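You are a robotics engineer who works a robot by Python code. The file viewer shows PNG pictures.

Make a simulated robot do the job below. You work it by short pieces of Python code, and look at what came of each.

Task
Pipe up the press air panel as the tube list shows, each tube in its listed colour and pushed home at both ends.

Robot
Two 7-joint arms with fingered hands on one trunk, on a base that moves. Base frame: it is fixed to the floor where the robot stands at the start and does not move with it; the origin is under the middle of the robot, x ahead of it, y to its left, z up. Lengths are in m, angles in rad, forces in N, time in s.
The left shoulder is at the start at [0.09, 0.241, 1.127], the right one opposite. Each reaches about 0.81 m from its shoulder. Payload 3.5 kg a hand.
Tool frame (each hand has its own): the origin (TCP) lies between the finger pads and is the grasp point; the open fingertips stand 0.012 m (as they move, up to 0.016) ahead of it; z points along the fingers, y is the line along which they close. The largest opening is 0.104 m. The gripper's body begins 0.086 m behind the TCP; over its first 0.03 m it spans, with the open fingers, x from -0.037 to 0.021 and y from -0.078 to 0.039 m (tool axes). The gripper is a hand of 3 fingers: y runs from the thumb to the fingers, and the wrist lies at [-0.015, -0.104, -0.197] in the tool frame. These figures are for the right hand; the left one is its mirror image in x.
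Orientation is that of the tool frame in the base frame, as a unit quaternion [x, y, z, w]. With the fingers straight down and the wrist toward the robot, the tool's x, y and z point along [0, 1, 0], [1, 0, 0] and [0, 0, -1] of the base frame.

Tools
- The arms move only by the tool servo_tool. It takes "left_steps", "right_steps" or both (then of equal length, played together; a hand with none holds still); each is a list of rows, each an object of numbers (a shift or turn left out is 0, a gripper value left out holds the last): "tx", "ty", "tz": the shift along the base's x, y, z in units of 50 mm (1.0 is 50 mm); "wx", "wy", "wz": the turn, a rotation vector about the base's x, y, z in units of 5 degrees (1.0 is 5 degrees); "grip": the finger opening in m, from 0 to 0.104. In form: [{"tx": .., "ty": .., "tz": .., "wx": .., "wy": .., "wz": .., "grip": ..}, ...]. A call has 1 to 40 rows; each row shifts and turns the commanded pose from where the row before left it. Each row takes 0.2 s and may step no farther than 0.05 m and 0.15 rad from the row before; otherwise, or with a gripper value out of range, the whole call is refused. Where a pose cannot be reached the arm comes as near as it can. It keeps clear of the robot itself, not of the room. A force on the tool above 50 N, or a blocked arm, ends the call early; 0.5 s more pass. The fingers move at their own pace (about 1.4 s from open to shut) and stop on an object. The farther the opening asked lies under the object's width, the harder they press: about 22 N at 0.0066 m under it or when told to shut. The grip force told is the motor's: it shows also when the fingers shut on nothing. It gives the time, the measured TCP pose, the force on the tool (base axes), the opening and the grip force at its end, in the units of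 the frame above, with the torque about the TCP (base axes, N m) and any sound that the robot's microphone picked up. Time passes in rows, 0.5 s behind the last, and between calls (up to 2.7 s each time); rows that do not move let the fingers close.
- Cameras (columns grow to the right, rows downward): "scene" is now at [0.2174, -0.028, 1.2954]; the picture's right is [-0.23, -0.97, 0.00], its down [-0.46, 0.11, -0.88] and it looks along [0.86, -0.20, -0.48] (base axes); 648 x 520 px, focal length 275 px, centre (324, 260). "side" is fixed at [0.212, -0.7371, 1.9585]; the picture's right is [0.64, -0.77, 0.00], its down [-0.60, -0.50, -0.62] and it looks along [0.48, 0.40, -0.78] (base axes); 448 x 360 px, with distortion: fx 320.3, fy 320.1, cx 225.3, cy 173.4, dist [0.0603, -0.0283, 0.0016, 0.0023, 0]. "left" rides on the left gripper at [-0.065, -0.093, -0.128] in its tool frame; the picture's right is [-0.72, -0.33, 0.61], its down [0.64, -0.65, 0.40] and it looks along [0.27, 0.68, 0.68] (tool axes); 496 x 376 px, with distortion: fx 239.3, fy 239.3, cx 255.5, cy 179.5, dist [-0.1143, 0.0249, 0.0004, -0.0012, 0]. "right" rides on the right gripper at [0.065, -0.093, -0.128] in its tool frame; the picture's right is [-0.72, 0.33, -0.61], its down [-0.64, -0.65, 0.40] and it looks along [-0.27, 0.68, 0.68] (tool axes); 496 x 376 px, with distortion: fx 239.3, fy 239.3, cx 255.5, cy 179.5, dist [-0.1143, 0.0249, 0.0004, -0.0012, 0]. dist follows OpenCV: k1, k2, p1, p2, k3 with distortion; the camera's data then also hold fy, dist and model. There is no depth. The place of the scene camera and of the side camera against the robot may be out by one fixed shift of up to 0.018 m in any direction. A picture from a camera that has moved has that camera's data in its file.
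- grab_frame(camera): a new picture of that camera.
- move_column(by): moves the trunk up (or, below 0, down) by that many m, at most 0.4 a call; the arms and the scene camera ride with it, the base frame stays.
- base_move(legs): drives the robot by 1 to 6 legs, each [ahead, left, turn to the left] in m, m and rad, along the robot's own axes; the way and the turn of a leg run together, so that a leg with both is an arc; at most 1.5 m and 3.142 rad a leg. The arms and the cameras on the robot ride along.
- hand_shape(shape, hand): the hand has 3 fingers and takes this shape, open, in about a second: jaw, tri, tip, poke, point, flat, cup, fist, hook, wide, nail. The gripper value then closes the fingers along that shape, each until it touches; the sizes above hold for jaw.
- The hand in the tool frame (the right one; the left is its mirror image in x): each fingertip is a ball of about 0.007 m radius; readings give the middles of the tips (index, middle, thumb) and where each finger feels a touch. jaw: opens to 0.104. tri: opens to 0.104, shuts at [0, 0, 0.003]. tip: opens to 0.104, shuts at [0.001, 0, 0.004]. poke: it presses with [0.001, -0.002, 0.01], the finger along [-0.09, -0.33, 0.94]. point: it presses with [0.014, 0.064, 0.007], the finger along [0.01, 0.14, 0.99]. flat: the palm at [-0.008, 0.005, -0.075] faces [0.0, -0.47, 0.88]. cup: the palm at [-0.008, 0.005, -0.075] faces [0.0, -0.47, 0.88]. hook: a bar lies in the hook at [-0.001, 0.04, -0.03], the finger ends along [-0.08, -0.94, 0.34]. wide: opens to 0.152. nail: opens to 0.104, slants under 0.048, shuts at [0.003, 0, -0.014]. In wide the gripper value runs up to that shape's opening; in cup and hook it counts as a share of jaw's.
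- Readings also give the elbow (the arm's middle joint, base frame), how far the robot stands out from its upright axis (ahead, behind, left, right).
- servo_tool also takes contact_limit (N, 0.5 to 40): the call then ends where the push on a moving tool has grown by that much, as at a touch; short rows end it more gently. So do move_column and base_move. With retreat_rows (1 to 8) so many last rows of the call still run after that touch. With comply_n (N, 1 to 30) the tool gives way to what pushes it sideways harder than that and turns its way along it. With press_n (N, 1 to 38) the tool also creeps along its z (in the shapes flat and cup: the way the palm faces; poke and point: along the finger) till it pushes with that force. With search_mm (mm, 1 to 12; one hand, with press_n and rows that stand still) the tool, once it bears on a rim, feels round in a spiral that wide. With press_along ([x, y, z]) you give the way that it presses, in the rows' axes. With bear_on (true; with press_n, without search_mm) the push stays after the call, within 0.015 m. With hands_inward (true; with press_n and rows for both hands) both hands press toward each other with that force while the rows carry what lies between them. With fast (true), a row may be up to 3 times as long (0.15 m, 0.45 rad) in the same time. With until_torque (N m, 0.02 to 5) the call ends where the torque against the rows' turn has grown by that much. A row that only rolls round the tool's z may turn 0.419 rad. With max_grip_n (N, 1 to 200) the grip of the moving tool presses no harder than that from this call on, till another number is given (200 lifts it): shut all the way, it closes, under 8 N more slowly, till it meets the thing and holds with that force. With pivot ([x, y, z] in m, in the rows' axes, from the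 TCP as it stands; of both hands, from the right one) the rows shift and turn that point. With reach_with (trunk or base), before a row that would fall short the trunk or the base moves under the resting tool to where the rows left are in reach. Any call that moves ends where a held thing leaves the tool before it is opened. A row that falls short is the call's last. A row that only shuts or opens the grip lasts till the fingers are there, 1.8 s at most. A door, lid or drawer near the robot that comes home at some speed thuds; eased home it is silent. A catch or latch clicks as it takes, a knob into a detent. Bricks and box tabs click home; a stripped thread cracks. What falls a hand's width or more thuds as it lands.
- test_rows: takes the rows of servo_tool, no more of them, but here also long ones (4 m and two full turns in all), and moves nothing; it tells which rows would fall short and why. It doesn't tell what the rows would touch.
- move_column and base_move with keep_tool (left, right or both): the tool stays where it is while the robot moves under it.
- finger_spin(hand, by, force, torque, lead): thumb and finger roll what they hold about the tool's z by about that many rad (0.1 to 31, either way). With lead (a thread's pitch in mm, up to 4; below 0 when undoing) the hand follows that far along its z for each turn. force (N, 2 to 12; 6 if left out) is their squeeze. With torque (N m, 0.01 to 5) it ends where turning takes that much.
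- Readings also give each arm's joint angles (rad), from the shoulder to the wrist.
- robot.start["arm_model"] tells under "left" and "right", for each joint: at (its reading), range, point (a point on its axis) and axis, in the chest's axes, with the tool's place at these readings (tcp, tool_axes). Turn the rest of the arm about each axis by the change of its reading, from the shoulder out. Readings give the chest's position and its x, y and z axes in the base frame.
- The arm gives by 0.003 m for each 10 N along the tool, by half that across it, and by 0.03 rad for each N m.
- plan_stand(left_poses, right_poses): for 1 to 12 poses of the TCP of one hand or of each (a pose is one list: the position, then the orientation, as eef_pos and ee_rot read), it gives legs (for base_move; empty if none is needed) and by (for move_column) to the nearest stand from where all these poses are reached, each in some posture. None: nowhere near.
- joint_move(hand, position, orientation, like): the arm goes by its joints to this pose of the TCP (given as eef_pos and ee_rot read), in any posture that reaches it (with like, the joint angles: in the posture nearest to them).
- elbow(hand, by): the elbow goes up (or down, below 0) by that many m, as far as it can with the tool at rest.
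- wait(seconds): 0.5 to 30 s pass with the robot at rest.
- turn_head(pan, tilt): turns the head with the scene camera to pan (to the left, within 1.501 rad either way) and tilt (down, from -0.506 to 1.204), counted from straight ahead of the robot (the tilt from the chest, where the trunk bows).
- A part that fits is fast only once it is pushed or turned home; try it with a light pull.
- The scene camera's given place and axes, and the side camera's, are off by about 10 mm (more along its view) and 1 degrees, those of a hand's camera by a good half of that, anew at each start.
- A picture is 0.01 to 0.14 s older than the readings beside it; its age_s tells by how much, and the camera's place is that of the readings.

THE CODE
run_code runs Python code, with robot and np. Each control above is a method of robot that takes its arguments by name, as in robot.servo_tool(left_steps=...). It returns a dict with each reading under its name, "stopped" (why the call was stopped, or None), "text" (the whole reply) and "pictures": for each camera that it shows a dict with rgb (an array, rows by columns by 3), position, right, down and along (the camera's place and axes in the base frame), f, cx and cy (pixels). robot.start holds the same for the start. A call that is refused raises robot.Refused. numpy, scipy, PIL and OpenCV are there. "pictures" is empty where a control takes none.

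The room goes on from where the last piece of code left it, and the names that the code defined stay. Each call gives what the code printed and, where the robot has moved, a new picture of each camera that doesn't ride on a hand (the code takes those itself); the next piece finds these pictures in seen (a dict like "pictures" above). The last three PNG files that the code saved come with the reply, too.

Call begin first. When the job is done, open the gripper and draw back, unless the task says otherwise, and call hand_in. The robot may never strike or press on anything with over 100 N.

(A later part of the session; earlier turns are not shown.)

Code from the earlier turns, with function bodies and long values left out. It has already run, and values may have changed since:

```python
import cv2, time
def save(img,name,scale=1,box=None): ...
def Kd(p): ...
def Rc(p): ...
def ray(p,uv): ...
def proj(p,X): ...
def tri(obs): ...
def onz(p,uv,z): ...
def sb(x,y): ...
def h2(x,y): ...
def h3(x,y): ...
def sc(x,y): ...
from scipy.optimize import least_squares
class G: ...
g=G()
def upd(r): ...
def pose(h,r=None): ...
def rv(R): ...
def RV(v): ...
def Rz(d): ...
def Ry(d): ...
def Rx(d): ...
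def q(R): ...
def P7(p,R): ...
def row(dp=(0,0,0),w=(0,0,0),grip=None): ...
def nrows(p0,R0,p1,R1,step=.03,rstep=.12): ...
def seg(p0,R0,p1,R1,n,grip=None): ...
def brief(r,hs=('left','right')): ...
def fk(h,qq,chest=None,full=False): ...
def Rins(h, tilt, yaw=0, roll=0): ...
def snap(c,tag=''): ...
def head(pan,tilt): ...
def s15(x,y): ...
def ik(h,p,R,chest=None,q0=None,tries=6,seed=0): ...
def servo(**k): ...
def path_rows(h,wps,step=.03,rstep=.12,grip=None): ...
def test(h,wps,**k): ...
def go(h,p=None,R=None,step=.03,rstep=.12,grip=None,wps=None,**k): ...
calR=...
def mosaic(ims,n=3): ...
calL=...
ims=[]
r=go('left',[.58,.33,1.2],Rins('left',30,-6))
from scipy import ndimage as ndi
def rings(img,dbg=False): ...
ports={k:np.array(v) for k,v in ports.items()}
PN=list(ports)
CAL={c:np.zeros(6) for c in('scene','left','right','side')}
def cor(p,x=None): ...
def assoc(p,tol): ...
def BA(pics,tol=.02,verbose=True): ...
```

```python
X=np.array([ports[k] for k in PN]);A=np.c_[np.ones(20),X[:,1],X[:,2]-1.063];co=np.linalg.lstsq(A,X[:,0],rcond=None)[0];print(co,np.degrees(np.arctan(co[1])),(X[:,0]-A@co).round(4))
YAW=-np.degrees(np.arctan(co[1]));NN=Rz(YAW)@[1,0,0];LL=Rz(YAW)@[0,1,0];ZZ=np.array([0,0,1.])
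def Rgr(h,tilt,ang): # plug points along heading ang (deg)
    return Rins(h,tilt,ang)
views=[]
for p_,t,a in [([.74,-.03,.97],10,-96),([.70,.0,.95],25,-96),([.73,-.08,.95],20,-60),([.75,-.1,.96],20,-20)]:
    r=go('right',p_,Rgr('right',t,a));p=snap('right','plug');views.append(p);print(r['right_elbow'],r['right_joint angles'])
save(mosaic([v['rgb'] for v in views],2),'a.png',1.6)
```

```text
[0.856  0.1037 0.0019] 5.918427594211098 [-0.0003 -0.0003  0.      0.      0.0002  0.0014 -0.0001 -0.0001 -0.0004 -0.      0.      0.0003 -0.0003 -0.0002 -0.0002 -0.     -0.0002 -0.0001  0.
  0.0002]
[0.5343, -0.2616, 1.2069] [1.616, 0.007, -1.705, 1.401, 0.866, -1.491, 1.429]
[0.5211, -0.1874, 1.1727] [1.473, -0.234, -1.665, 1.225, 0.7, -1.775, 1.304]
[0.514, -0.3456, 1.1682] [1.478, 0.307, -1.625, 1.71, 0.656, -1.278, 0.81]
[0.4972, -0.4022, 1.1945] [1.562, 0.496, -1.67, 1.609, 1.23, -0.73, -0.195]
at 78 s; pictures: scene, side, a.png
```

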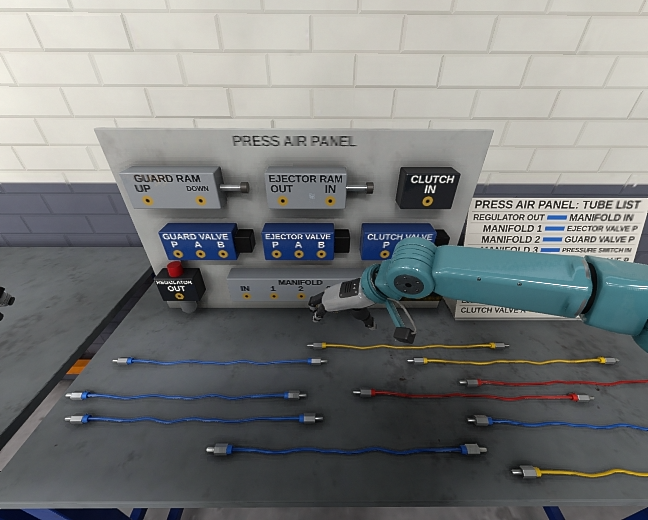

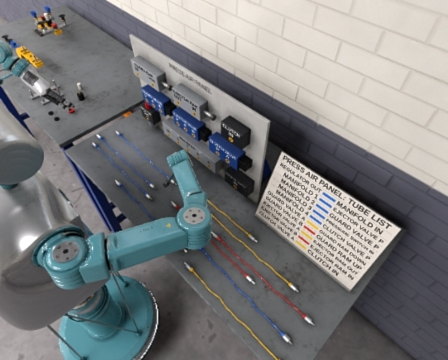

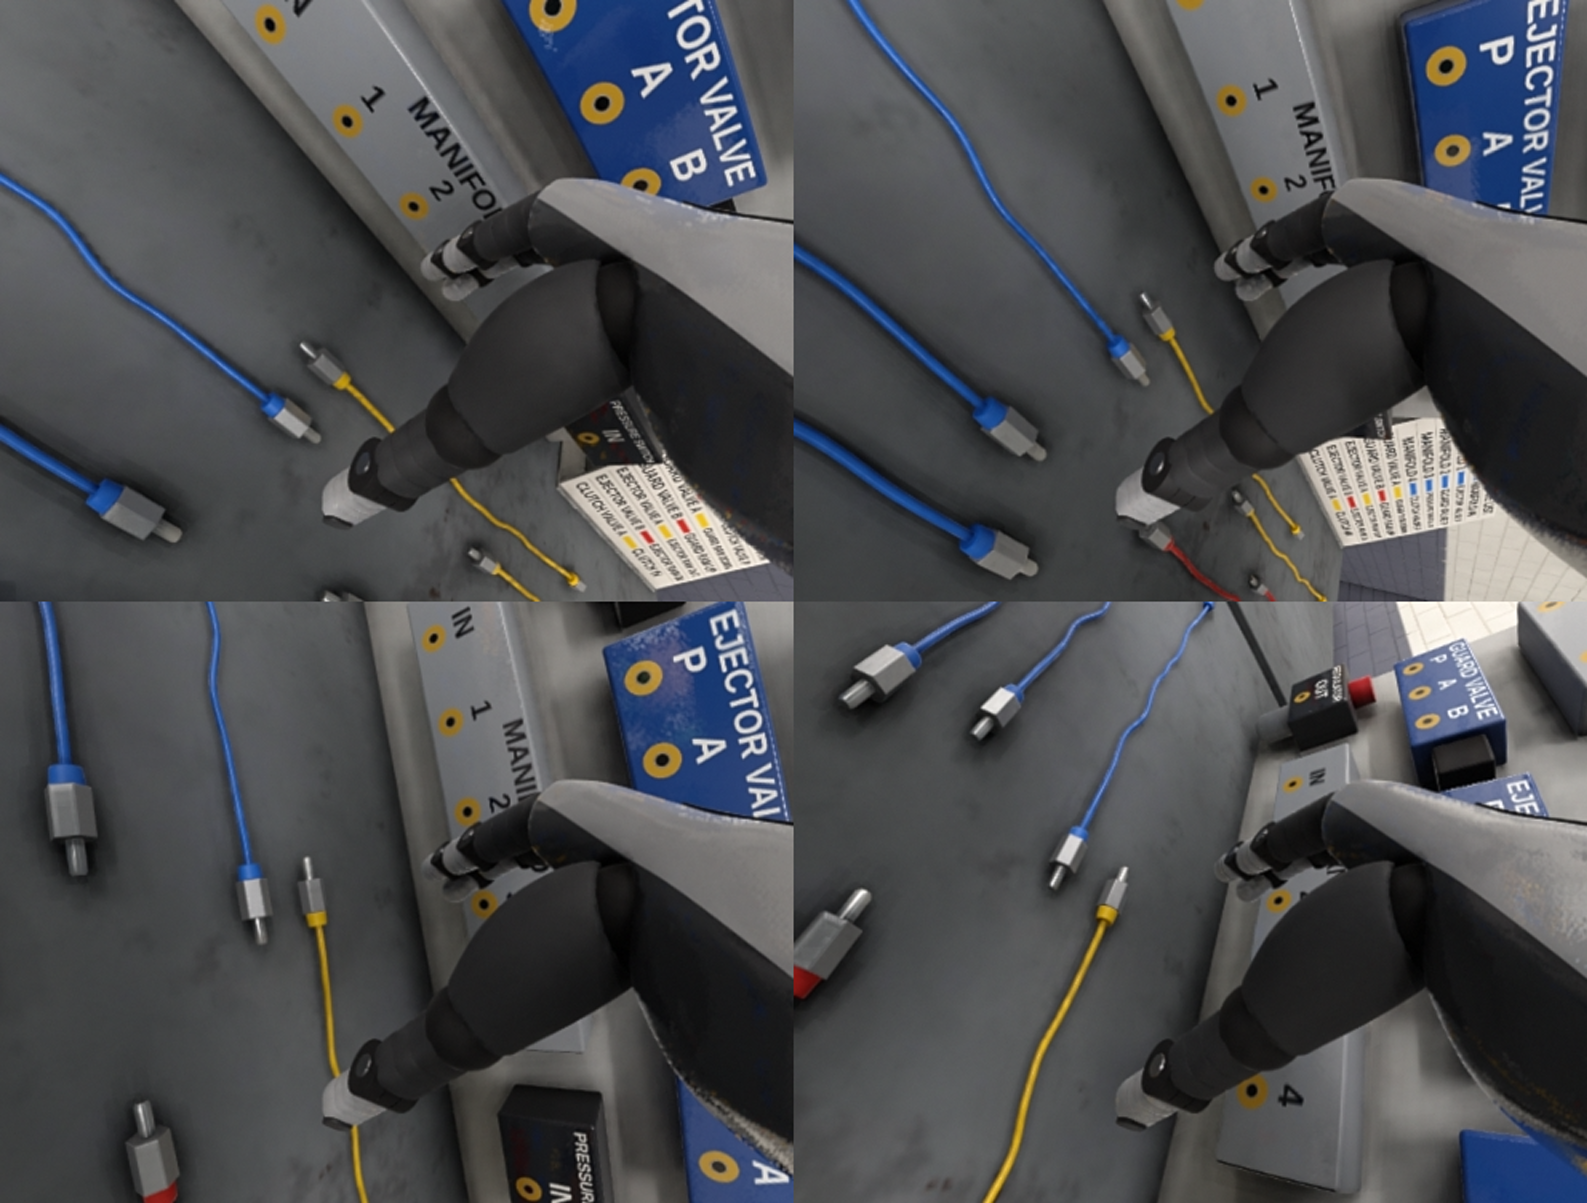

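```python
def planeview(p,C,ex,ey,w,h,res,cal=True):
    c=cor(p) if cal else p
    nx,ny=int(w/res),int(h/res)
    xs=(np.arange(nx)-nx/2+.5)*res;ys=(np.arange(ny)-ny/2+.5)*res
    X=np.array(C)+xs[None,:,None]*np.array(ex)+ys[:,None,None]*np.array(ey)
    uv=fproj(c,X.reshape(-1,3)).reshape(ny,nx,2).astype(np.float32)
    return cv2.remap(p['rgb'],uv[...,0],uv[...,1],cv2.INTER_CUBIC)
def fproj(c,X):
    K,d=Kd(c);cc=(np.array(X,float).reshape(-1,3)-c['position'])@Rc(c);z=np.maximum(cc[:,2],1e-3);x=cc[:,0]/z;y=cc[:,1]/z;r2=x*x+y*y
    k=1+d[0]*r2+d[1]*r2*r2;xd=x*k+2*d[2]*x*y+d[3]*(r2+2*x*x);yd=y*k+d[2]*(r2+2*y*y)+2*d[3]*x*y
    return np.c_[K[0,0]*xd+K[0,2],K[1,1]*yd+K[1,2]]
def m16(x,y,i): return ((x+.5)/1.6-.5-496*(i%2),(y+.5)/1.6-.5-376*(i//2))
V=[cor(v) for v in views]
a,e=tri([(V[0],m16(274,405,0)),(V[1],m16(1119,346,1)),(V[2],m16(249,871,2)),(V[3],m16(1079,833,3))]);print(a,e)
b,e=tri([(V[0],m16(342,381,0)),(V[1],m16(1168,334,1)),(V[2],m16(317,918,2)),(V[3],m16(1107,913,3))]);print(b,e)
c_,e=tri([(V[0],m16(104,496,0)),(V[1],m16(991,411,1)),(V[2],m16(65,774,2)),(V[3],m16(1014,692,3))]);print(c_,e)
ims=[planeview(v,c_-LL*.015,-LL,-NN,.07,.04,.0001) for v in views]
for im in ims:
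    for x in range(0,700,50): cv2.line(im,(x,0),(x,12 if x%100 else 25),(255,255,255),1)
    for y in range(0,400,50): cv2.line(im,(0,y),(12 if y%100 else 25,y),(255,255,255),1)
save(mosaic(ims,2),'a.png')
```

```text
[ 0.7264 -0.0271  0.873 ] [0.0004, 0.0004, 0.0003, 0.0004]
[ 0.763  -0.0624  0.8737] [0.0002, 0.0007, 0.0003, 0.0005]
[0.6559 0.0222 0.8729] [0.0005, 0.0004, 0.0003, 0.0005]
at 78 s; pictures: a.png
```

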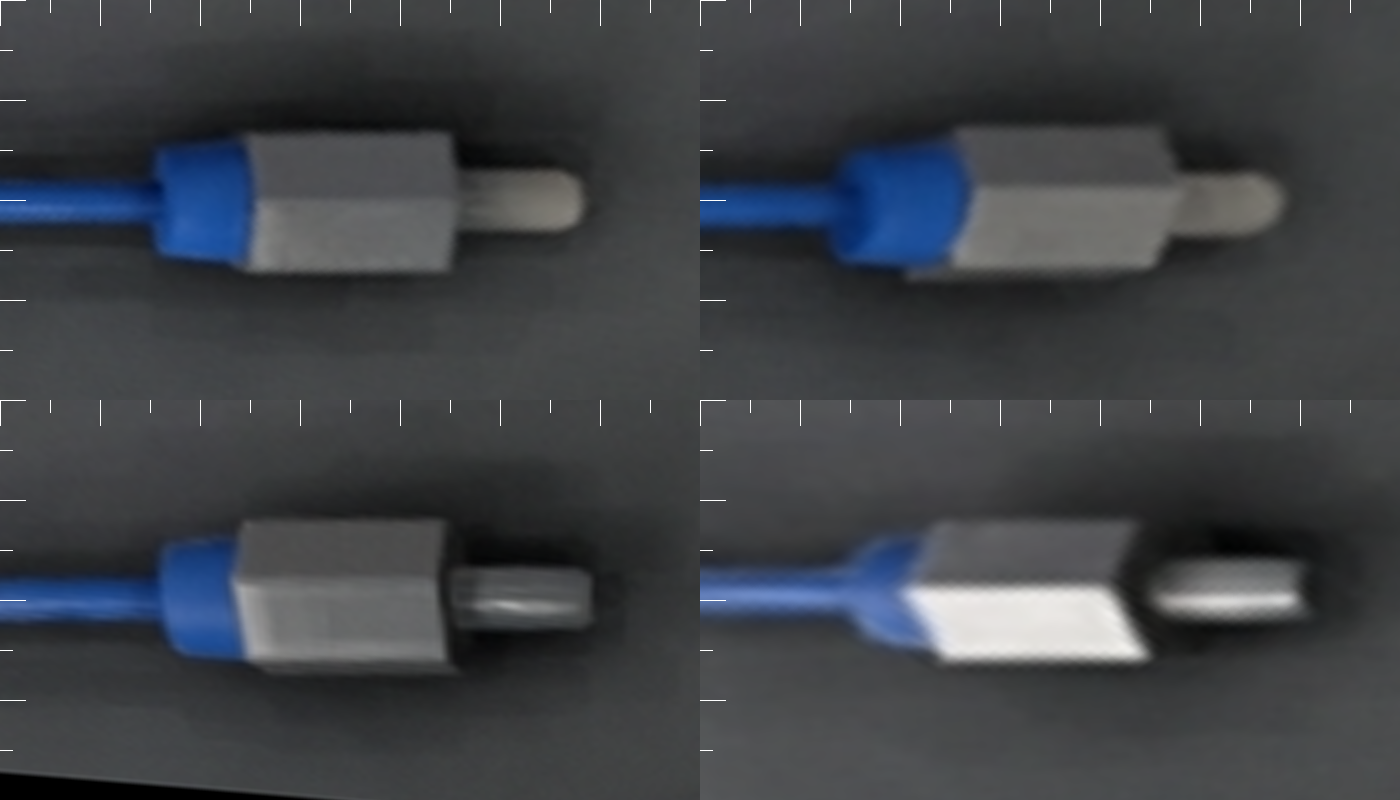

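```python
def grip(h,w,n=1,**k):
    return servo(**{h+'_steps':[row(grip=w)]*n},**k)
r=go('right',[.62,-.06,1.12],Rins('right',25,YAW))
head(-.1,.6)
ims=[];ims2=[]
for sh in('jaw','tri','tip','nail'):
    r=upd(robot.hand_shape(shape=sh,hand='right'))
    for w in(.04,.025,.012,0):
        r=grip('right',w);print(sh,w,r['right_gripper_width'],r['right_fingertips'])
        if w==.012:
            p=snap('right');ims.append(p['rgb'][60:340,130:410])
            p=snap('scene');u=proj(cor(p),r['right_eef_pos']).astype(int);ims2.append(cv2.resize(p['rgb'][u[1]-100:u[1]+40,u[0]-50:u[0]+90],(280,280),interpolation=cv2.INTER_CUBIC))
save(mosaic(ims+ims2,4),'a.png',1.4)
print(r['text'])
```

```text
jaw 0.04 0.0399 [[0.0065, 0.0266, 0.0029], [-0.0105, 0.027, 0.0051], [0.0003, -0.027, 0.0034]]
jaw 0.025 0.025 [[0.0059, 0.0191, 0.0039], [-0.0114, 0.0187, 0.0041], [-0.0001, -0.0208, 0.0027]]
jaw 0.012 0.0145 [[0.0067, 0.0095, 0.0032], [-0.0105, 0.0113, 0.0029], [0.0005, -0.0112, 0.0001]]
jaw 0 0.0 [[0.0063, 0.0037, 0.0035], [-0.0112, 0.0016, 0.0033], [0.0003, -0.0043, 0.0024]]
tri 0.04 0.0402 [[0.0081, 0.0258, 0.0041], [-0.0089, 0.0258, 0.0033], [0.0004, -0.0273, 0.003]]
tri 0.025 0.0239 [[0.0079, 0.018, 0.002], [-0.0088, 0.0181, 0.0038], [0.0012, -0.016, 0.0016]]
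tri 0.012 0.013 [[0.0092, 0.0117, 0.0028], [-0.0087, 0.0115, 0.0033], [-0.0002, -0.0103, 0.0024]]
tri 0 0.0 [[0.0085, 0.0031, 0.0046], [-0.0087, 0.0027, 0.0045], [0.0005, -0.0058, 0.0033]]
tip 0.04 0.0394 [[-0.0001, 0.0259, 0.0041], [-0.0086, -0.0043, -0.0482], [-0.0004, -0.0277, 0.0026]]
tip 0.025 0.0259 [[0.0006, 0.0183, 0.0034], [-0.0091, -0.0045, -0.0467], [-0.0002, -0.0181, 0.0027]]
tip 0.012 0.0109 [[0.0007, 0.0116, 0.0043], [-0.0091, -0.0045, -0.0467], [-0.0003, -0.0134, 0.0025]]
tip 0 0.0001 [[0.0006, 0.0036, 0.0045], [-0.0093, -0.0043, -0.0484], [-0.0002, -0.005, 0.0021]]
nail 0.04 0.0398 [[0.0017, 0.0256, -0.0142], [-0.0091, -0.0037, -0.0484], [0.0006, -0.027, -0.0161]]
nail 0.025 0.0253 [[0.0021, 0.0191, -0.0142], [-0.0087, -0.0034, -0.047], [0.0024, -0.0214, -0.015]]
nail 0.012 0.0104 [[0.0038, 0.0099, -0.0148], [-0.0092, -0.0042, -0.0489], [0.0034, -0.0102, -0.0155]]
nail 0 0.0001 [[0.0037, 0.004, -0.0137], [-0.0088, -0.0037, -0.0476], [0.0021, -0.0063, -0.0148]]
time: 107.4
left_eef_pos: [0.5806, 0.331, 1.1988]
left_ee_rot: [0.964, -0.052, 0.259, 0.013]
left_ft_force: [0.4, 0.0, 0.8]
left_mean force: [0.16, -0.02, -0.17]
left_moment: [-0.01, -0.01, -0.01]
left_gripper_width: 0.1035
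left_grip_force: 0.2
left_shape: jaw
left_fingertips: [[-0.0057, 0.0585, 0.0027], [0.0114, 0.0591, 0.004], [0.0005, -0.0593, 0.0014]]
left_joint angles: [1.723, 1.768, -1.061, 2.058, 2.295, -1.381, -1.332]
left_elbow: [0.2772, 0.5296, 1.2387]
right_eef_pos: [0.6214, -0.0578, 1.1206]
right_ee_rot: [0.051, 0.976, -0.01, 0.213]
right_ft_force: [0.0, -0.1, 0.1]
right_mean force: [-0.14, -0.04, 0.08]
right_moment: [-0.01, 0.01, 0.03]
right_gripper_width: 0.0001
right_grip_force: 21.8
right_shape: nail
right_fingertips: [[0.0037, 0.004, -0.0137], [-0.0088, -0.0037, -0.0476], [0.0021, -0.0063, -0.0148]]
right_joint angles: [1.887, 0.597, -1.517, 2.129, 1.408, -0.963, -0.052]
right_elbow: [0.4782, -0.4252, 1.2824]
right joints allow a turn about the tool's z of: [2.618, -3.142]
trunk travel left (down, up): [-0.327, 0.427]
robot x, y, heading: [0.1967, -0.0137, -0.099]
stands out: [0.434, 0.24, 0.603, 0.446]
chest position: [0.2398, -0.0138, 1.23]
chest axes: [[0.9891, -0.0988, -0.1091], [0.0994, 0.995, 0.0], [0.1086, -0.0109, 0.994]]
head pan, tilt: [-0.099, 0.602]
at 107 s; pictures: scene, side, a.png
```

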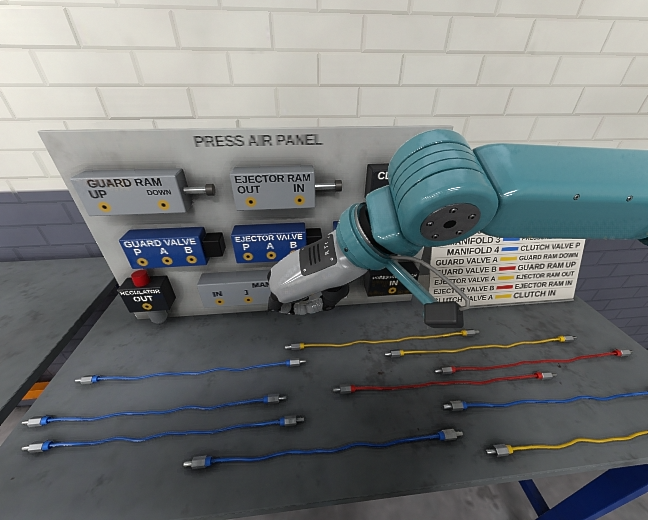

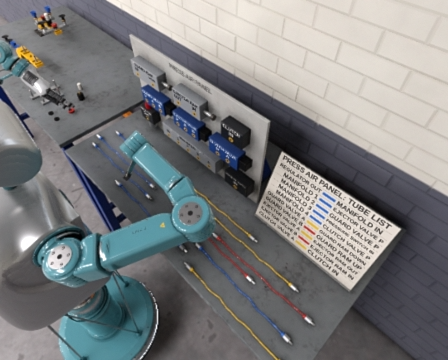

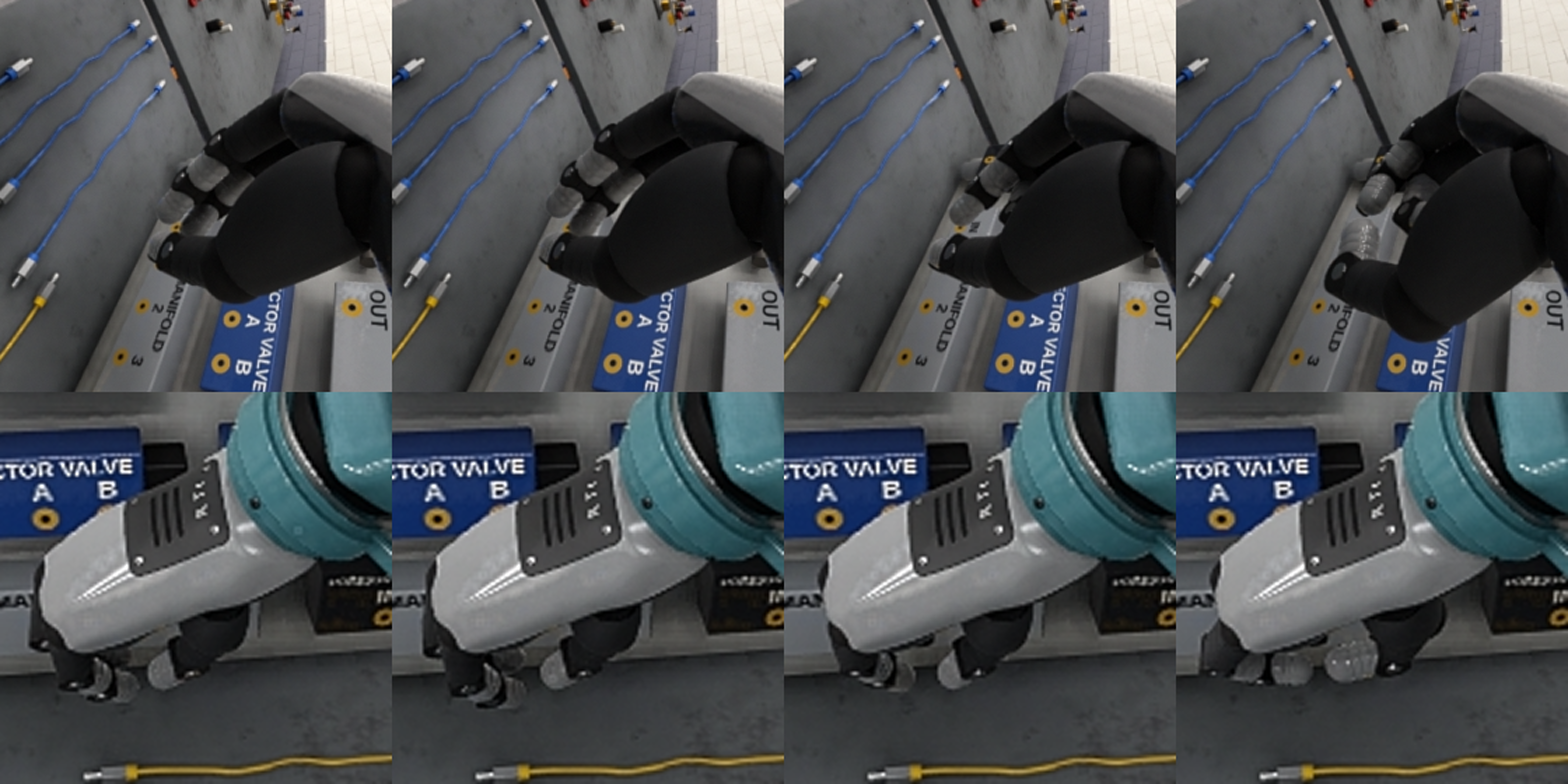

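```python
r=upd(robot.hand_shape(shape='tip',hand='right'));r=upd(robot.hand_shape(shape='tip',hand='left'))
r=go('right',[.55,-.38,1.2],Rins('right',30,-6),grip=.026);grip('left',.026)
O=np.array([co[0],0,0.])
def W(d,s,z): return O-NN*d+LL*s+ZZ*z     # d: distance out from port plane, s: to the left
def Pf(X): X=np.array(X)-O; return np.array([-X@NN,X@LL,X[2]])
for k in PN: print(k,Pf(ports[k]))
ZP=.873
head(0,.75);p1=snap('scene');head(-.6,.75);p2=snap('scene');head(0,.6)
def topview(p,d0=.22,s0=-.15,w=1.4,h=.56,res=.001,z=ZP):
    im=planeview(p,W(d0,s0,z),-LL,-NN,w,h,res)
    st=.05 if w>.3 else .01
    for s in np.arange(np.ceil((s0-w/2)/st),(s0+w/2)/st)*st:
        x=int(round((s0+w/2-s)/res));cv2.line(im,(x,0),(x,8),(255,255,255),1);cv2.putText(im,'%d'%round(s*1000),(x-14,20),0,.35,(255,255,0),1)
    for d in np.arange(np.ceil((d0-h/2)/st),(d0+h/2)/st)*st:
        y=int(round((d-d0+h/2)/res));cv2.line(im,(0,y),(8,y),(255,255,255),1);cv2.putText(im,'%d'%round(d*1000),(10,y+4),0,.35,(255,255,0),1)
    return im
save(np.vstack([topview(p1),topview(p2)]),'a.png')
print(Pf([.1967,-.0137,0]))
```

```text
GUP [0.0001 0.2631 1.1825]
GDN [0.0001 0.1629 1.1826]
EOUT [-0.0003  0.008   1.1829]
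EIN [-0.0002 -0.082   1.183 ]
CIN [-0.0004 -0.2672  1.1835]
GP [-0.0014  0.2417  1.0613]
GA [0.0001 0.1929 1.0624]
GB [0.0001 0.1449 1.0626]
EP [0.0004 0.0308 1.063 ]
EA [ 0.     -0.0172  1.063 ]
EB [-0.     -0.0652  1.0629]
CP [-0.0003 -0.2013  1.063 ]
CA [ 0.0002 -0.2531  1.0636]
REG [0.0004 0.2728 0.9425]
MIN [0.0004 0.1128 0.9429]
M1 [0.0003 0.0477 0.9428]
M2 [ 0.0004 -0.0173  0.9431]
M3 [ 0.0004 -0.0823  0.9432]
M4 [ 0.0002 -0.1473  0.9432]
PS [ 0.     -0.2975  0.9434]
[ 0.6544 -0.0816  0.    ]
at 118 s; pictures: scene, side, a.png
```

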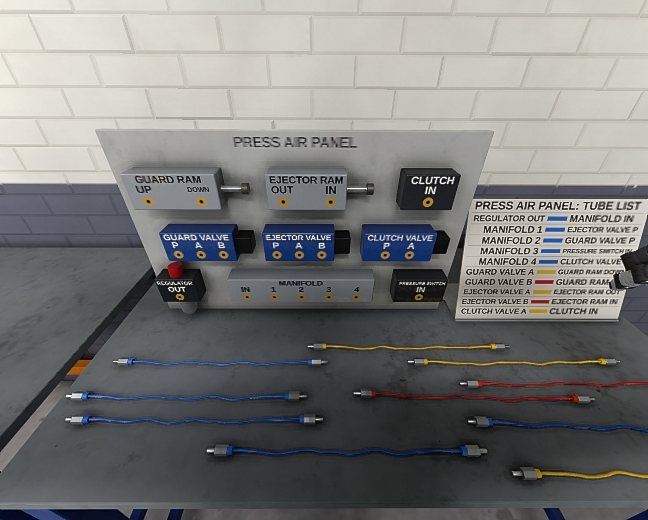

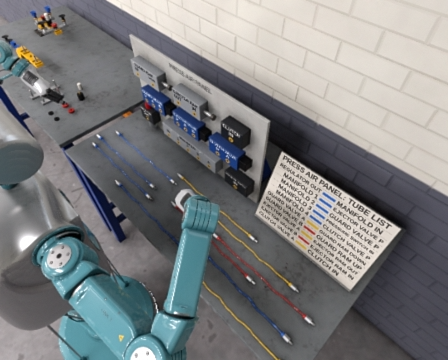

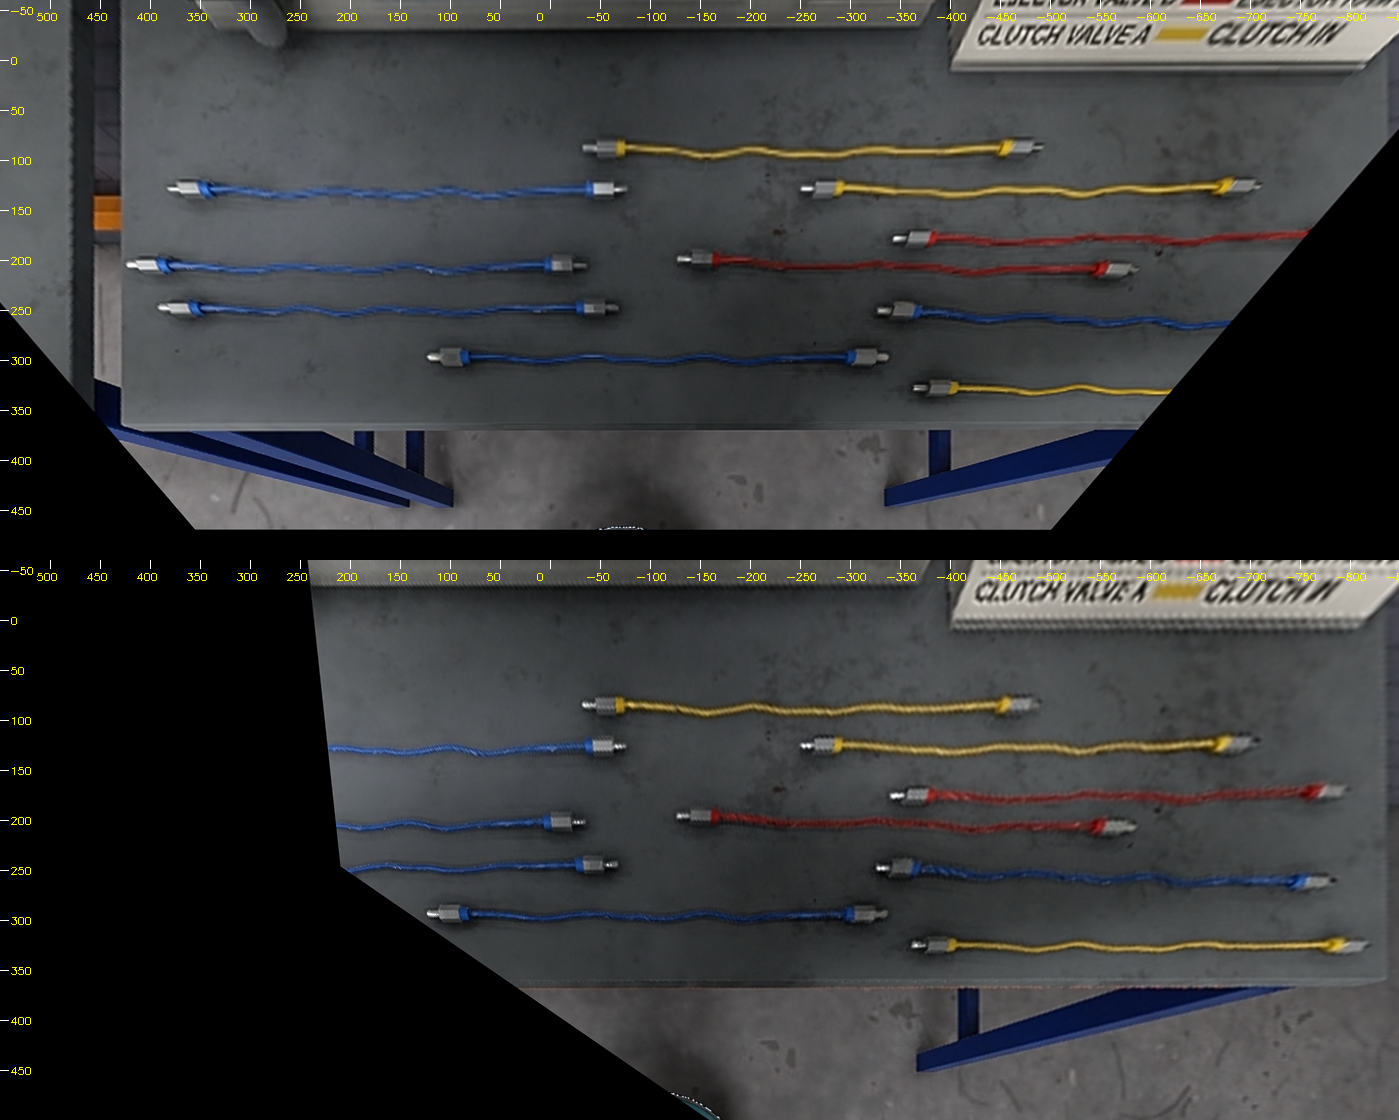

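```python
for k in PN:
    d,s,z=Pf(ports[k]);z=[.9431,1.063,1.183][int(round((z-.943)/.12))]
    if k=='GP':s=.2409
    ports[k]=W(.0002,s,z)
TUBES={'B1':((.127,.360),(.127,-.053)),'B2':((.203,.400),(.203,-.012)),'B3':((.247,.369),(.247,-.044)),'B4':((.295,.099),(.295,-.314)),'B5':((.249,-.350),(.262,-.762)),
'Y1':((.086,-.056),(.086,-.468)),'Y2':((.127,-.274),(.125,-.686)),'Y3':((.326,-.385),(.326,-.797)),'R1':((.177,-.364),(.171,-.776)),'R2':((.197,-.150),(.208,-.562))}
DIM=dict(af=.012,hl=.021,sl=.014,sr=.0027,cl=.008,cr=.0052)
def frame(ax,roll=0,up=ZZ):
    ax=ax/np.linalg.norm(ax);y=np.cross(up,ax);y/=np.linalg.norm(y);z=np.cross(ax,y);return np.c_[ax,y,z]@Rx(roll)
def ringpts(a,r,n=16): t=np.arange(n)*2*np.pi/n;return np.c_[np.full(n,a),r*np.cos(t),r*np.sin(t)]
def plugpolys(c,F,Rp,D=None):
    # F: centre of hex front face; returns list of (label, 2d convex polygon) back to front
    D=D or DIM;cam=Rp.T@(c['position']-F);pr=lambda P:fproj(c,P@Rp.T+F)
    def hull(P):
        u=pr(P);i=cv2.convexHull(u.astype(np.float32),returnPoints=False).ravel();return u[i]
    rc=D['af']/np.sqrt(3);A=ringpts(0,rc,6);B=ringpts(-D['hl'],rc,6);hx=[]
    for i in range(6):
        j=(i+1)%6;n=(A[i]+A[j])/2
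        if n@(cam-n)>0: hx.append((i,pr(np.array([A[i],A[j],B[j],B[i]]))))
    if cam[0]>0:hx.append((6,pr(A)))
    if cam[0]<-D['hl']:hx.append((6,pr(B)))
    stem=[(7,hull(np.r_[ringpts(0,D['sr']),ringpts(D['sl']-.001,D['sr']),ringpts(D['sl'],D['sr']-.0007)]))]
    col=[(8,hull(np.r_[ringpts(-D['hl'],D['cr']+.0003),ringpts(-D['hl']-D['cl'],D['cr']-.0003)]))]
    tb=[(8,hull(np.r_[ringpts(-D['hl']-D['cl'],.002),ringpts(-D['hl']-D['cl']-.015,.002)]))]
    if cam[0]>0: return tb+col+hx+stem
    if cam[0]>-D['hl']: return tb+col+stem+hx
    return stem+hx+col+tb
def plugbox(c,F,Rp,m=.009):
    u=fproj(c,np.r_[ringpts(.014+m*.6,.007+m),ringpts(-.029-m*.6,.007+m)]@Rp.T+F)
    H=cv2.convexHull(u.astype(np.float32)).reshape(-1,2)
    x0,y0=np.floor(u.min(0)).astype(int);x1,y1=np.ceil(u.max(0)).astype(int)
    h,w=c['rgb'].shape[:2];x0=max(x0,0);y0=max(y0,0);x1=min(x1,w);y1=min(y1,h)
    mask=np.zeros((y1-y0,x1-x0),np.uint8);cv2.fillConvexPoly(mask,np.round(H-[x0,y0]).astype(np.int32),1)
    return (x0,y0,x1,y1),mask>0
BL={'right':.6,'left':1.0,'scene':.5}
def plugres(c,F,Rp,box,mask,D=None,show=False):
    x0,y0,x1,y1=box;U=8;h,w=y1-y0,x1-x0;lab=np.full((h*U,w*U),255,np.uint8)
    for l,P in plugpolys(c,F,Rp,D): cv2.fillConvexPoly(lab,np.round((((P-[x0,y0])+.5)*U-.5)*16).astype(np.int32),int(l),cv2.LINE_8,4)
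    Bs=[];tot=np.zeros((h,w),np.float32)
    for l in range(9):
        m=(lab==l)
        if not m.any():continue
        m=cv2.GaussianBlur(cv2.resize(m.astype(np.float32),(w,h),interpolation=cv2.INTER_AREA),(0,0),BL[c['cam']]);Bs.append(m);tot+=m
    bg=1-tot;yy,xx=np.mgrid[:h,:w];mmpx=c['f']/np.linalg.norm(F-c['position'])/1000
    Bs+=[bg,bg*(xx/w-.5),bg*(yy/h-.5),bg*cv2.GaussianBlur(tot,(0,0),4*mmpx)]
    A=np.stack([b[mask] for b in Bs],1).astype(float);I=c['rgb'][y0:y1,x0:x1][mask].astype(float)
    co_=np.linalg.solve(A.T@A+1e-2*np.eye(A.shape[1]),A.T@I)
    return (I-A@co_).ravel()
def overlay(c,F,Rp,U=6,m=.012,D=None,size=None):
    (x0,y0,x1,y1),_=plugbox(c,F,Rp,m);im=cv2.resize(c['rgb'][y0:y1,x0:x1],None,fx=U,fy=U,interpolation=cv2.INTER_CUBIC)
    for l,P in plugpolys(c,F,Rp,D): cv2.polylines(im,[np.round((((P-[x0,y0])+.5)*U-.5)*16).astype(np.int32)],True,(0,255,0),1,cv2.LINE_AA,4)
    if size:
        k=size/max(im.shape[:2]);im=cv2.resize(im,None,fx=k,fy=k,interpolation=cv2.INTER_AREA if k<1 else cv2.INTER_CUBIC);o=np.zeros((size,size,3),np.uint8);o[:im.shape[0],:im.shape[1]]=im[:size,:size];im=o
    return im
def gn(f,x0,h,it=12):
    x=np.array(x0,float);r=f(x);h=np.array(h,float)
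    for _ in range(it):
        J=np.stack([(f(x+np.eye(len(x))[i]*h)-f(x-np.eye(len(x))[i]*h))/2 for i in range(len(x))],1)
        dx=-np.linalg.solve(J.T@J+1e-6*np.trace(J.T@J)*np.eye(len(x)),J.T@r)*h;best=None
        for k in(2,1,.4):
            r2=f(x+k*dx)
            if r2@r2<r@r and(best is None or r2@r2<best[1]@best[1]):best=(x+k*dx,r2)
        if best is None:break
        x,r=best
    return x,np.sqrt(np.mean(r**2))
F0=c_-LL*.025;R0=frame(-LL);bx=[plugbox(v,F0,R0) for v in V]
ks=list(DIM)
def f(x):
    D=dict(zip(ks,x[6:]));Rp=frame(Rz(x[3])@(-LL))@Ry(x[4])@Rx(x[5])
    return np.concatenate([plugres(v,x[:3],Rp,*b,D) for v,b in zip(V,bx)])
x,e=gn(f,np.r_[F0,0,0,0,[DIM[k] for k in ks]],[.0003]*3+[1,1,3]+[.0003]*6,20);print(Pf(x[:3]),x[3:6],dict(zip(ks,x[6:].round(5))),e)
D_=dict(zip(ks,x[6:]))
save(mosaic([overlay(v,x[:3],frame(Rz(x[3])@(-LL))@Ry(x[4])@Rx(x[5]),D=D_,size=500) for v in V],2),'a.png')
```

```text
[ 0.2008 -0.0239  0.8702] [ 0.6287  0.0399 30.1738] {'af': np.float64(0.01366), 'hl': np.float64(0.02054), 'sl': np.float64(0.01286), 'sr': np.float64(0.00279), 'cl': np.float64(0.00806), 'cr': np.float64(0.00575)} 11.189419504153696
at 118 s; pictures: a.png
```

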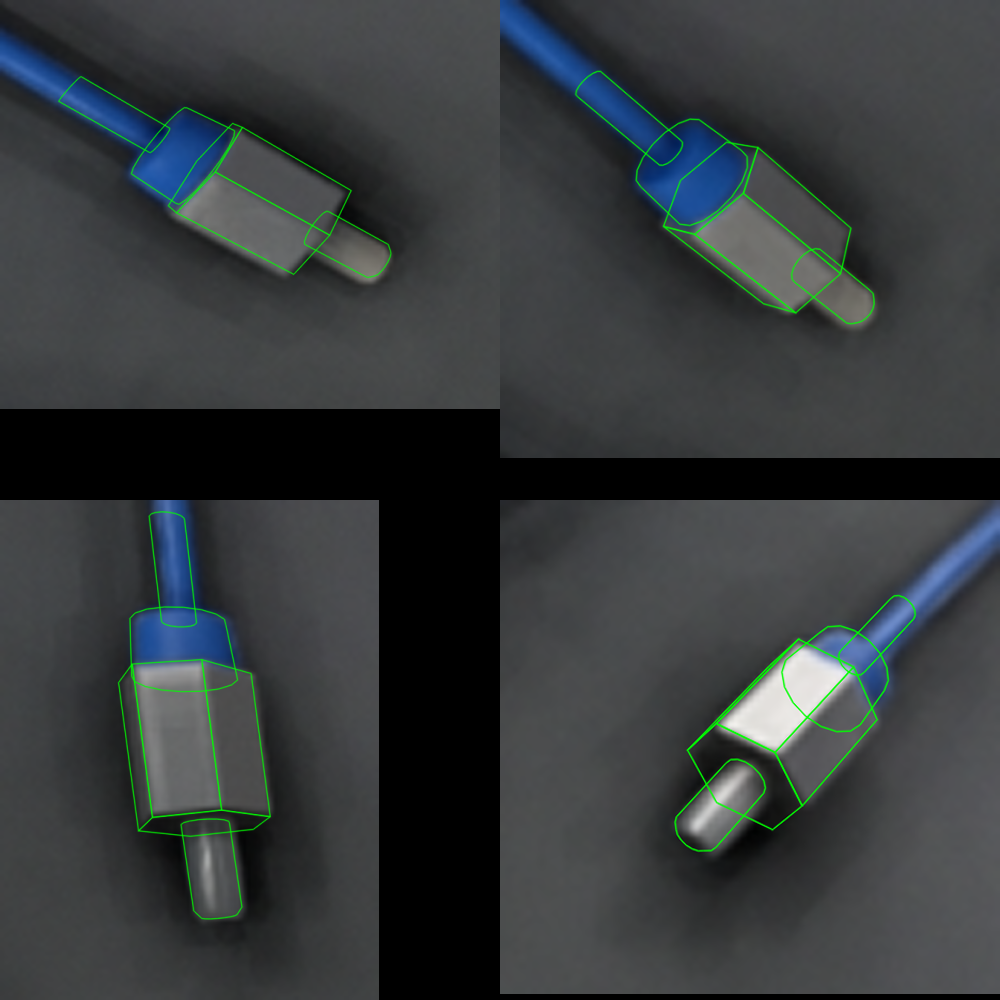

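```python
DIM.update(af=.0138,hl=.0206,sl=.013,sr=.0028,cl=.008,cr=.0057);ZP=.870;ZT=.863
def base():
    x,y,th=g.st['robot x, y, heading'];return np.r_[Pf([x,y,0])[:2],np.degrees(th)-YAW]
def drive(d,s,a=0,**k):
    x,y,th=g.st['robot x, y, heading'];T=W(d,s,0)-[x,y,0];l=Rz(-np.degrees(th))@T;dth=np.radians(YAW+a)-th
    legs=[[float(l[0]),float(l[1]),0.]] if abs(dth)<.015 else [[float(l[0]),float(l[1]),0.],[0.,0.,float(dth)]]
    r=upd(robot.base_move(legs=legs,**k));g.last=r
    if r['stopped']:print('STOPPED',r['stopped'])
    print('base',base());return r
drive(.65,.16)
TILT=38
PIN=np.array([0,0,.0033])  # pinch point in the tool frame
def tcp_for(Fp,ax,R,back=.0125): return Fp-ax*back-R@PIN
for h,i,sg in(('right',1,-1),('left',0,1)):
    d,s=TUBES['B1'][i];R=Rins(h,TILT,YAW+90*sg);p=W(d,s,ZP+.04)
    print(h,test(h,[(W(d+.03,s+.05*sg,1.05),Rins(h,TILT,YAW+45*sg)),(p,R),(p-[0,0,.04],R)])['text'])
    print(ik(h,p-[0,0,.04],R,q0=g.st[h+'_joint angles'],tries=1))
brief(g.st)
```

```text
base [0.6462 0.1648 0.1888]
right every row is in reach
right fingertips at the last pose, as now bent (base frame): [[0.744, -0.045, 0.866], [0.723, -0.017, 0.913], [0.703, -0.04, 0.867]]
(array([ 1.298 ,  0.4847, -1.7303,  1.6913,  0.3799, -1.6915,  1.1313]), np.float64(4.888093181304271e-06), np.float64(3.5144308368771776e-05), array([ 0.5082, -0.1553,  1.1223]))
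left every row is in reach
left fingertips at the last pose, as now bent (base frame): [[0.786, 0.371, 0.866], [0.761, 0.349, 0.912], [0.746, 0.375, 0.867]]
(array([ 1.3443,  0.4028, -1.7912,  1.6474,  0.4368, -1.6973,  1.1815]), np.float64(4.8389050673366204e-06), np.float64(3.58284764492038e-05), array([0.5896, 0.5289, 1.1296]))
left p [0.6113, 0.572, 1.1994] F [-0.4, 0.6, -0.2] M [-0.01, 0.01, 0.02] w 0.0254 gf 0.0 q [1.717, 1.772, -1.07, 2.061, 2.293, -1.37, -1.337]
right p [0.5783, -0.1392, 1.1992] F [0.6, -0.5, 0.7] M [0.0, 0.0, -0.03] w 0.027 gf 0.1 q [1.868, 1.592, -1.216, 2.082, 2.169, -1.297, -1.162]
at 120 s; pictures: scene, side
```

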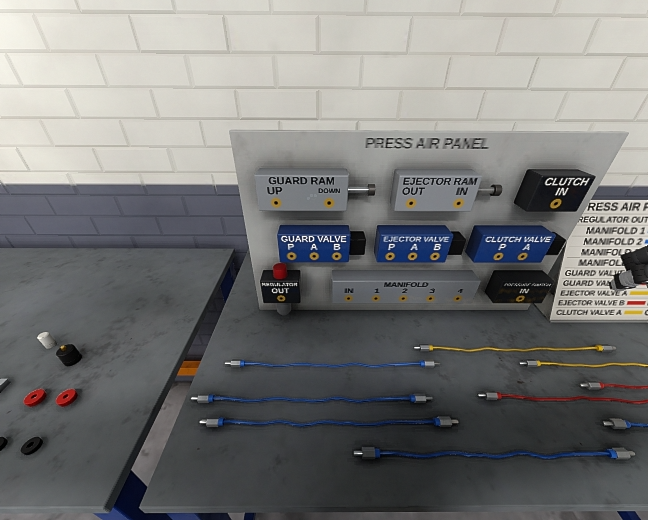

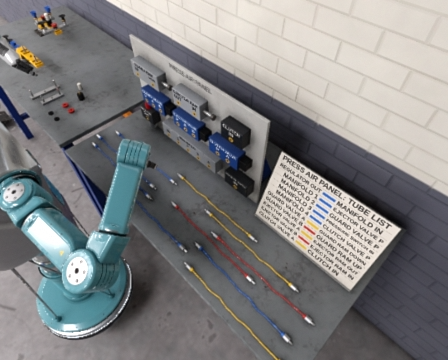

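```python
def portres(p,tol=.008):
    if 'rings' not in p:p['rings']=rings(p['rgb'])
    a=assoc(p,tol)
    if not a:return None
    c=cor(p);X=np.array([ports[PN[j]] for j,_,_ in a]);uv=np.array([d for _,d,_ in a])
    e=[]
    for Xi,u in zip(X,uv):
        o,v=ray(c,u);t=((Xi-o)@NN)/(v@NN);e.append(Pf(o+t*v)[1:]-Pf(Xi)[1:])
    return len(a),(np.mean(e,0)*1000).round(1),(np.std(e,0)*1000).round(1)
print('scene',portres(snap('scene')))
def findplug(p,F,ax,search=.005,freez=False):
    c=cor(p);Rp=frame(ax,30);b=plugbox(c,F,Rp,.007+search)
    best=min(((np.sum(plugres(c,F+NN*i+LL*j,Rp,*b)**2),i,j) for i in np.arange(-search,search+1e-6,.0025) for j in np.arange(-search,search+1e-6,.0025)))
    F=F+NN*best[1]+LL*best[2];b=plugbox(c,F,Rp,.007)
    f=lambda x:plugres(c,np.r_[x[:2],F[2]],frame(Rz(x[2])@ax,x[3]),*b)
    x,e=gn(f,np.r_[F[:2],0,30],[.0003,.0003,1,3])
    F=np.r_[x[:2],F[2]];ax=Rz(x[2])@ax
    return F,ax,x[3],e,overlay(c,F,frame(ax,x[3]),size=400)
def heading(ax): return np.degrees(np.arctan2(ax[1],ax[0]))
h='right';d,s=TUBES['B1'][1];sg=-1;ax=LL*sg;F=W(d,s,ZP)+ax*.0103;R=Rins(h,TILT,YAW+90*sg)
r=go(h,wps=[(W(d+.03,s+.05*sg,1.05),Rins(h,TILT,YAW+45*sg)),(tcp_for(F,ax,R)+[0,0,.04],R)]);brief(r,[h]);print(r[h+'_elbow'])
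p=snap(h);print(portres(p));F,ax,ro,e,im=findplug(p,F,ax);print(Pf(F),heading(ax)-YAW,ro,e);save(p['rgb'],'a.png',2);save(im,'b.png')
```

```text
scene (20, array([0.1, 0.7]), array([0.4, 0.5]))
right p [0.726, -0.0355, 0.9118] F [0.0, 0.7, -0.2] M [0.02, 0.02, 0.02] w 0.027 gf 0.1 q [1.269, 0.503, -1.564, 1.765, 0.361, -1.803, 1.007]
[0.509, -0.16, 1.1176]
(3, array([-0.5, -0.4]), array([0.1, 0.3]))
[ 0.1271 -0.0629  0.87  ] -90.10065399345937 35.63895561036648 11.675236631708945
at 124 s; pictures: scene, side, a.png, b.png
```

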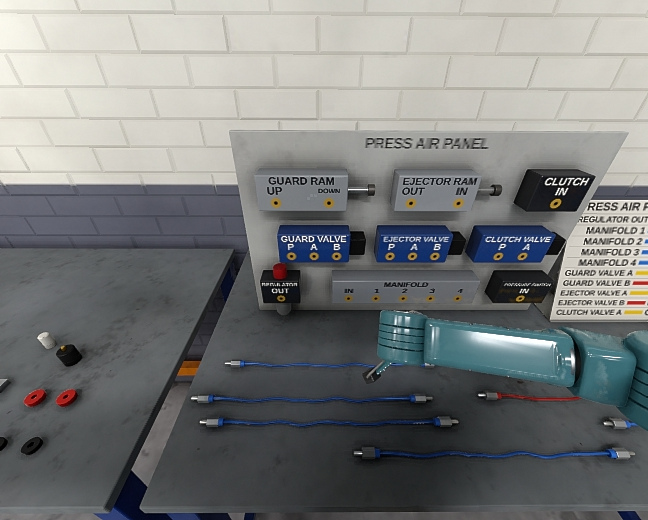

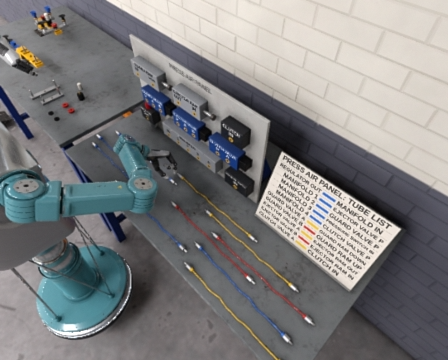

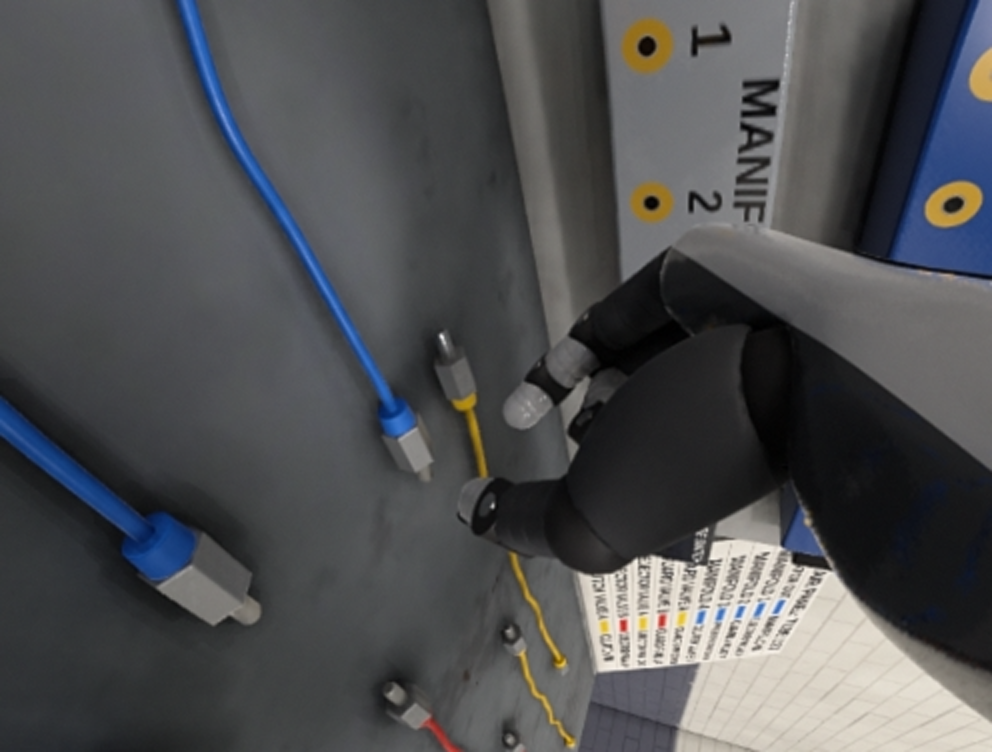

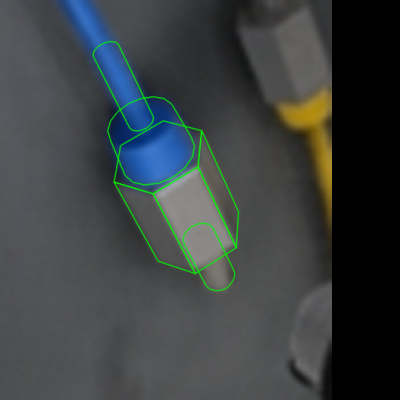

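```python
def fine(h,p,R,tol=.0006,it=3,**k):
    for i in range(it):
        p0,R0=pose(h)
        if np.linalg.norm(p-p0)<tol and np.linalg.norm(rv(R@R0.T))<.012:break
        n=nrows(p0,R0,p,R,.008,.06)
        r=servo(**{h+'_steps':seg(p0,R0,p,R,n)+[row()]},**k)
        if r['stopped']:print('STOPPED',r['stopped']);break
    return (pose(h)[0]-p)*1000
R=Rins(h,TILT,heading(ax));pg=tcp_for(F,ax,R)
print(fine(h,pg+[0,0,.012],R));brief(g.st,[h])
p=snap(h);save(p['rgb'],'a.png',3,(130,120,380,320))
r=servo(right_steps=[row([0,0,-.001])]*15,contact_limit=3);print(r['text']);print(pose(h)[0]-pg)
p=snap(h);save(p['rgb'],'b.png',3,(130,120,380,320))
```

```text
[ 1.2076 -1.3066 -0.6004]
right p [0.7258, -0.0363, 0.884] F [0.4, -0.6, 0.1] M [-0.02, 0.0, 0.0] w 0.027 gf 0.0 q [1.218, 0.49, -1.585, 1.716, 0.312, -1.752, 1.028]
time: 129.9
left_eef_pos: [0.6114, 0.5717, 1.1996]
left_ee_rot: [0.964, -0.052, 0.259, 0.013]
left_ft_force: [0.1, -0.2, 0.0]
left_moment: [-0.02, -0.02, -0.01]
left_gripper_width: 0.0254
left_grip_force: 0.0
left_shape: tip
left_fingertips: [[-0.0001, 0.0196, 0.0039], [0.0089, -0.0043, -0.047], [0.0003, -0.0208, 0.0027]]
left_joint angles: [1.717, 1.772, -1.07, 2.061, 2.293, -1.37, -1.339]
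left_elbow: [0.3079, 0.7663, 1.2439]
right_eef_pos: [0.7252, -0.035, 0.8706]
right_ee_rot: [0.702, 0.634, -0.242, 0.216]
right_ft_force: [-0.4, -0.1, 0.2]
right_moment: [0.02, -0.01, -0.01]
right_gripper_width: 0.0271
right_grip_force: 0.0
right_shape: tip
right_fingertips: [[-0.0003, 0.0208, 0.0034], [-0.0094, -0.004, -0.0483], [-0.0001, -0.0214, 0.002]]
right_touch: [[0.0027, 0.0223, 0.0129], -, -]
right_joint angles: [1.213, 0.48, -1.614, 1.686, 0.309, -1.726, 1.052]
right_elbow: [0.5015, -0.152, 1.105]
right joints allow a turn about the tool's z of: [0.524, -2.269]
trunk travel left (down, up): [-0.327, 0.427]
robot x, y, heading: [0.2296, 0.2281, -0.098]
stands out: [0.565, 0.24, 0.603, 0.415]
chest position: [0.2672, 0.2268, 1.2326]
chest axes: [[0.9892, -0.1003, -0.1066], [0.1008, 0.9949, 0.0], [0.1061, -0.0107, 0.9943]]
head pan, tilt: [0.0, 0.6]
stopped in row 15 (right hand): the force on the tool changed by as much as was asked; the commanded pose now lies on the row's line, as far along as the tool got
[ 0.0006 -0.     -0.002 ]
at 130 s; pictures: scene, side, a.png, b.png
```

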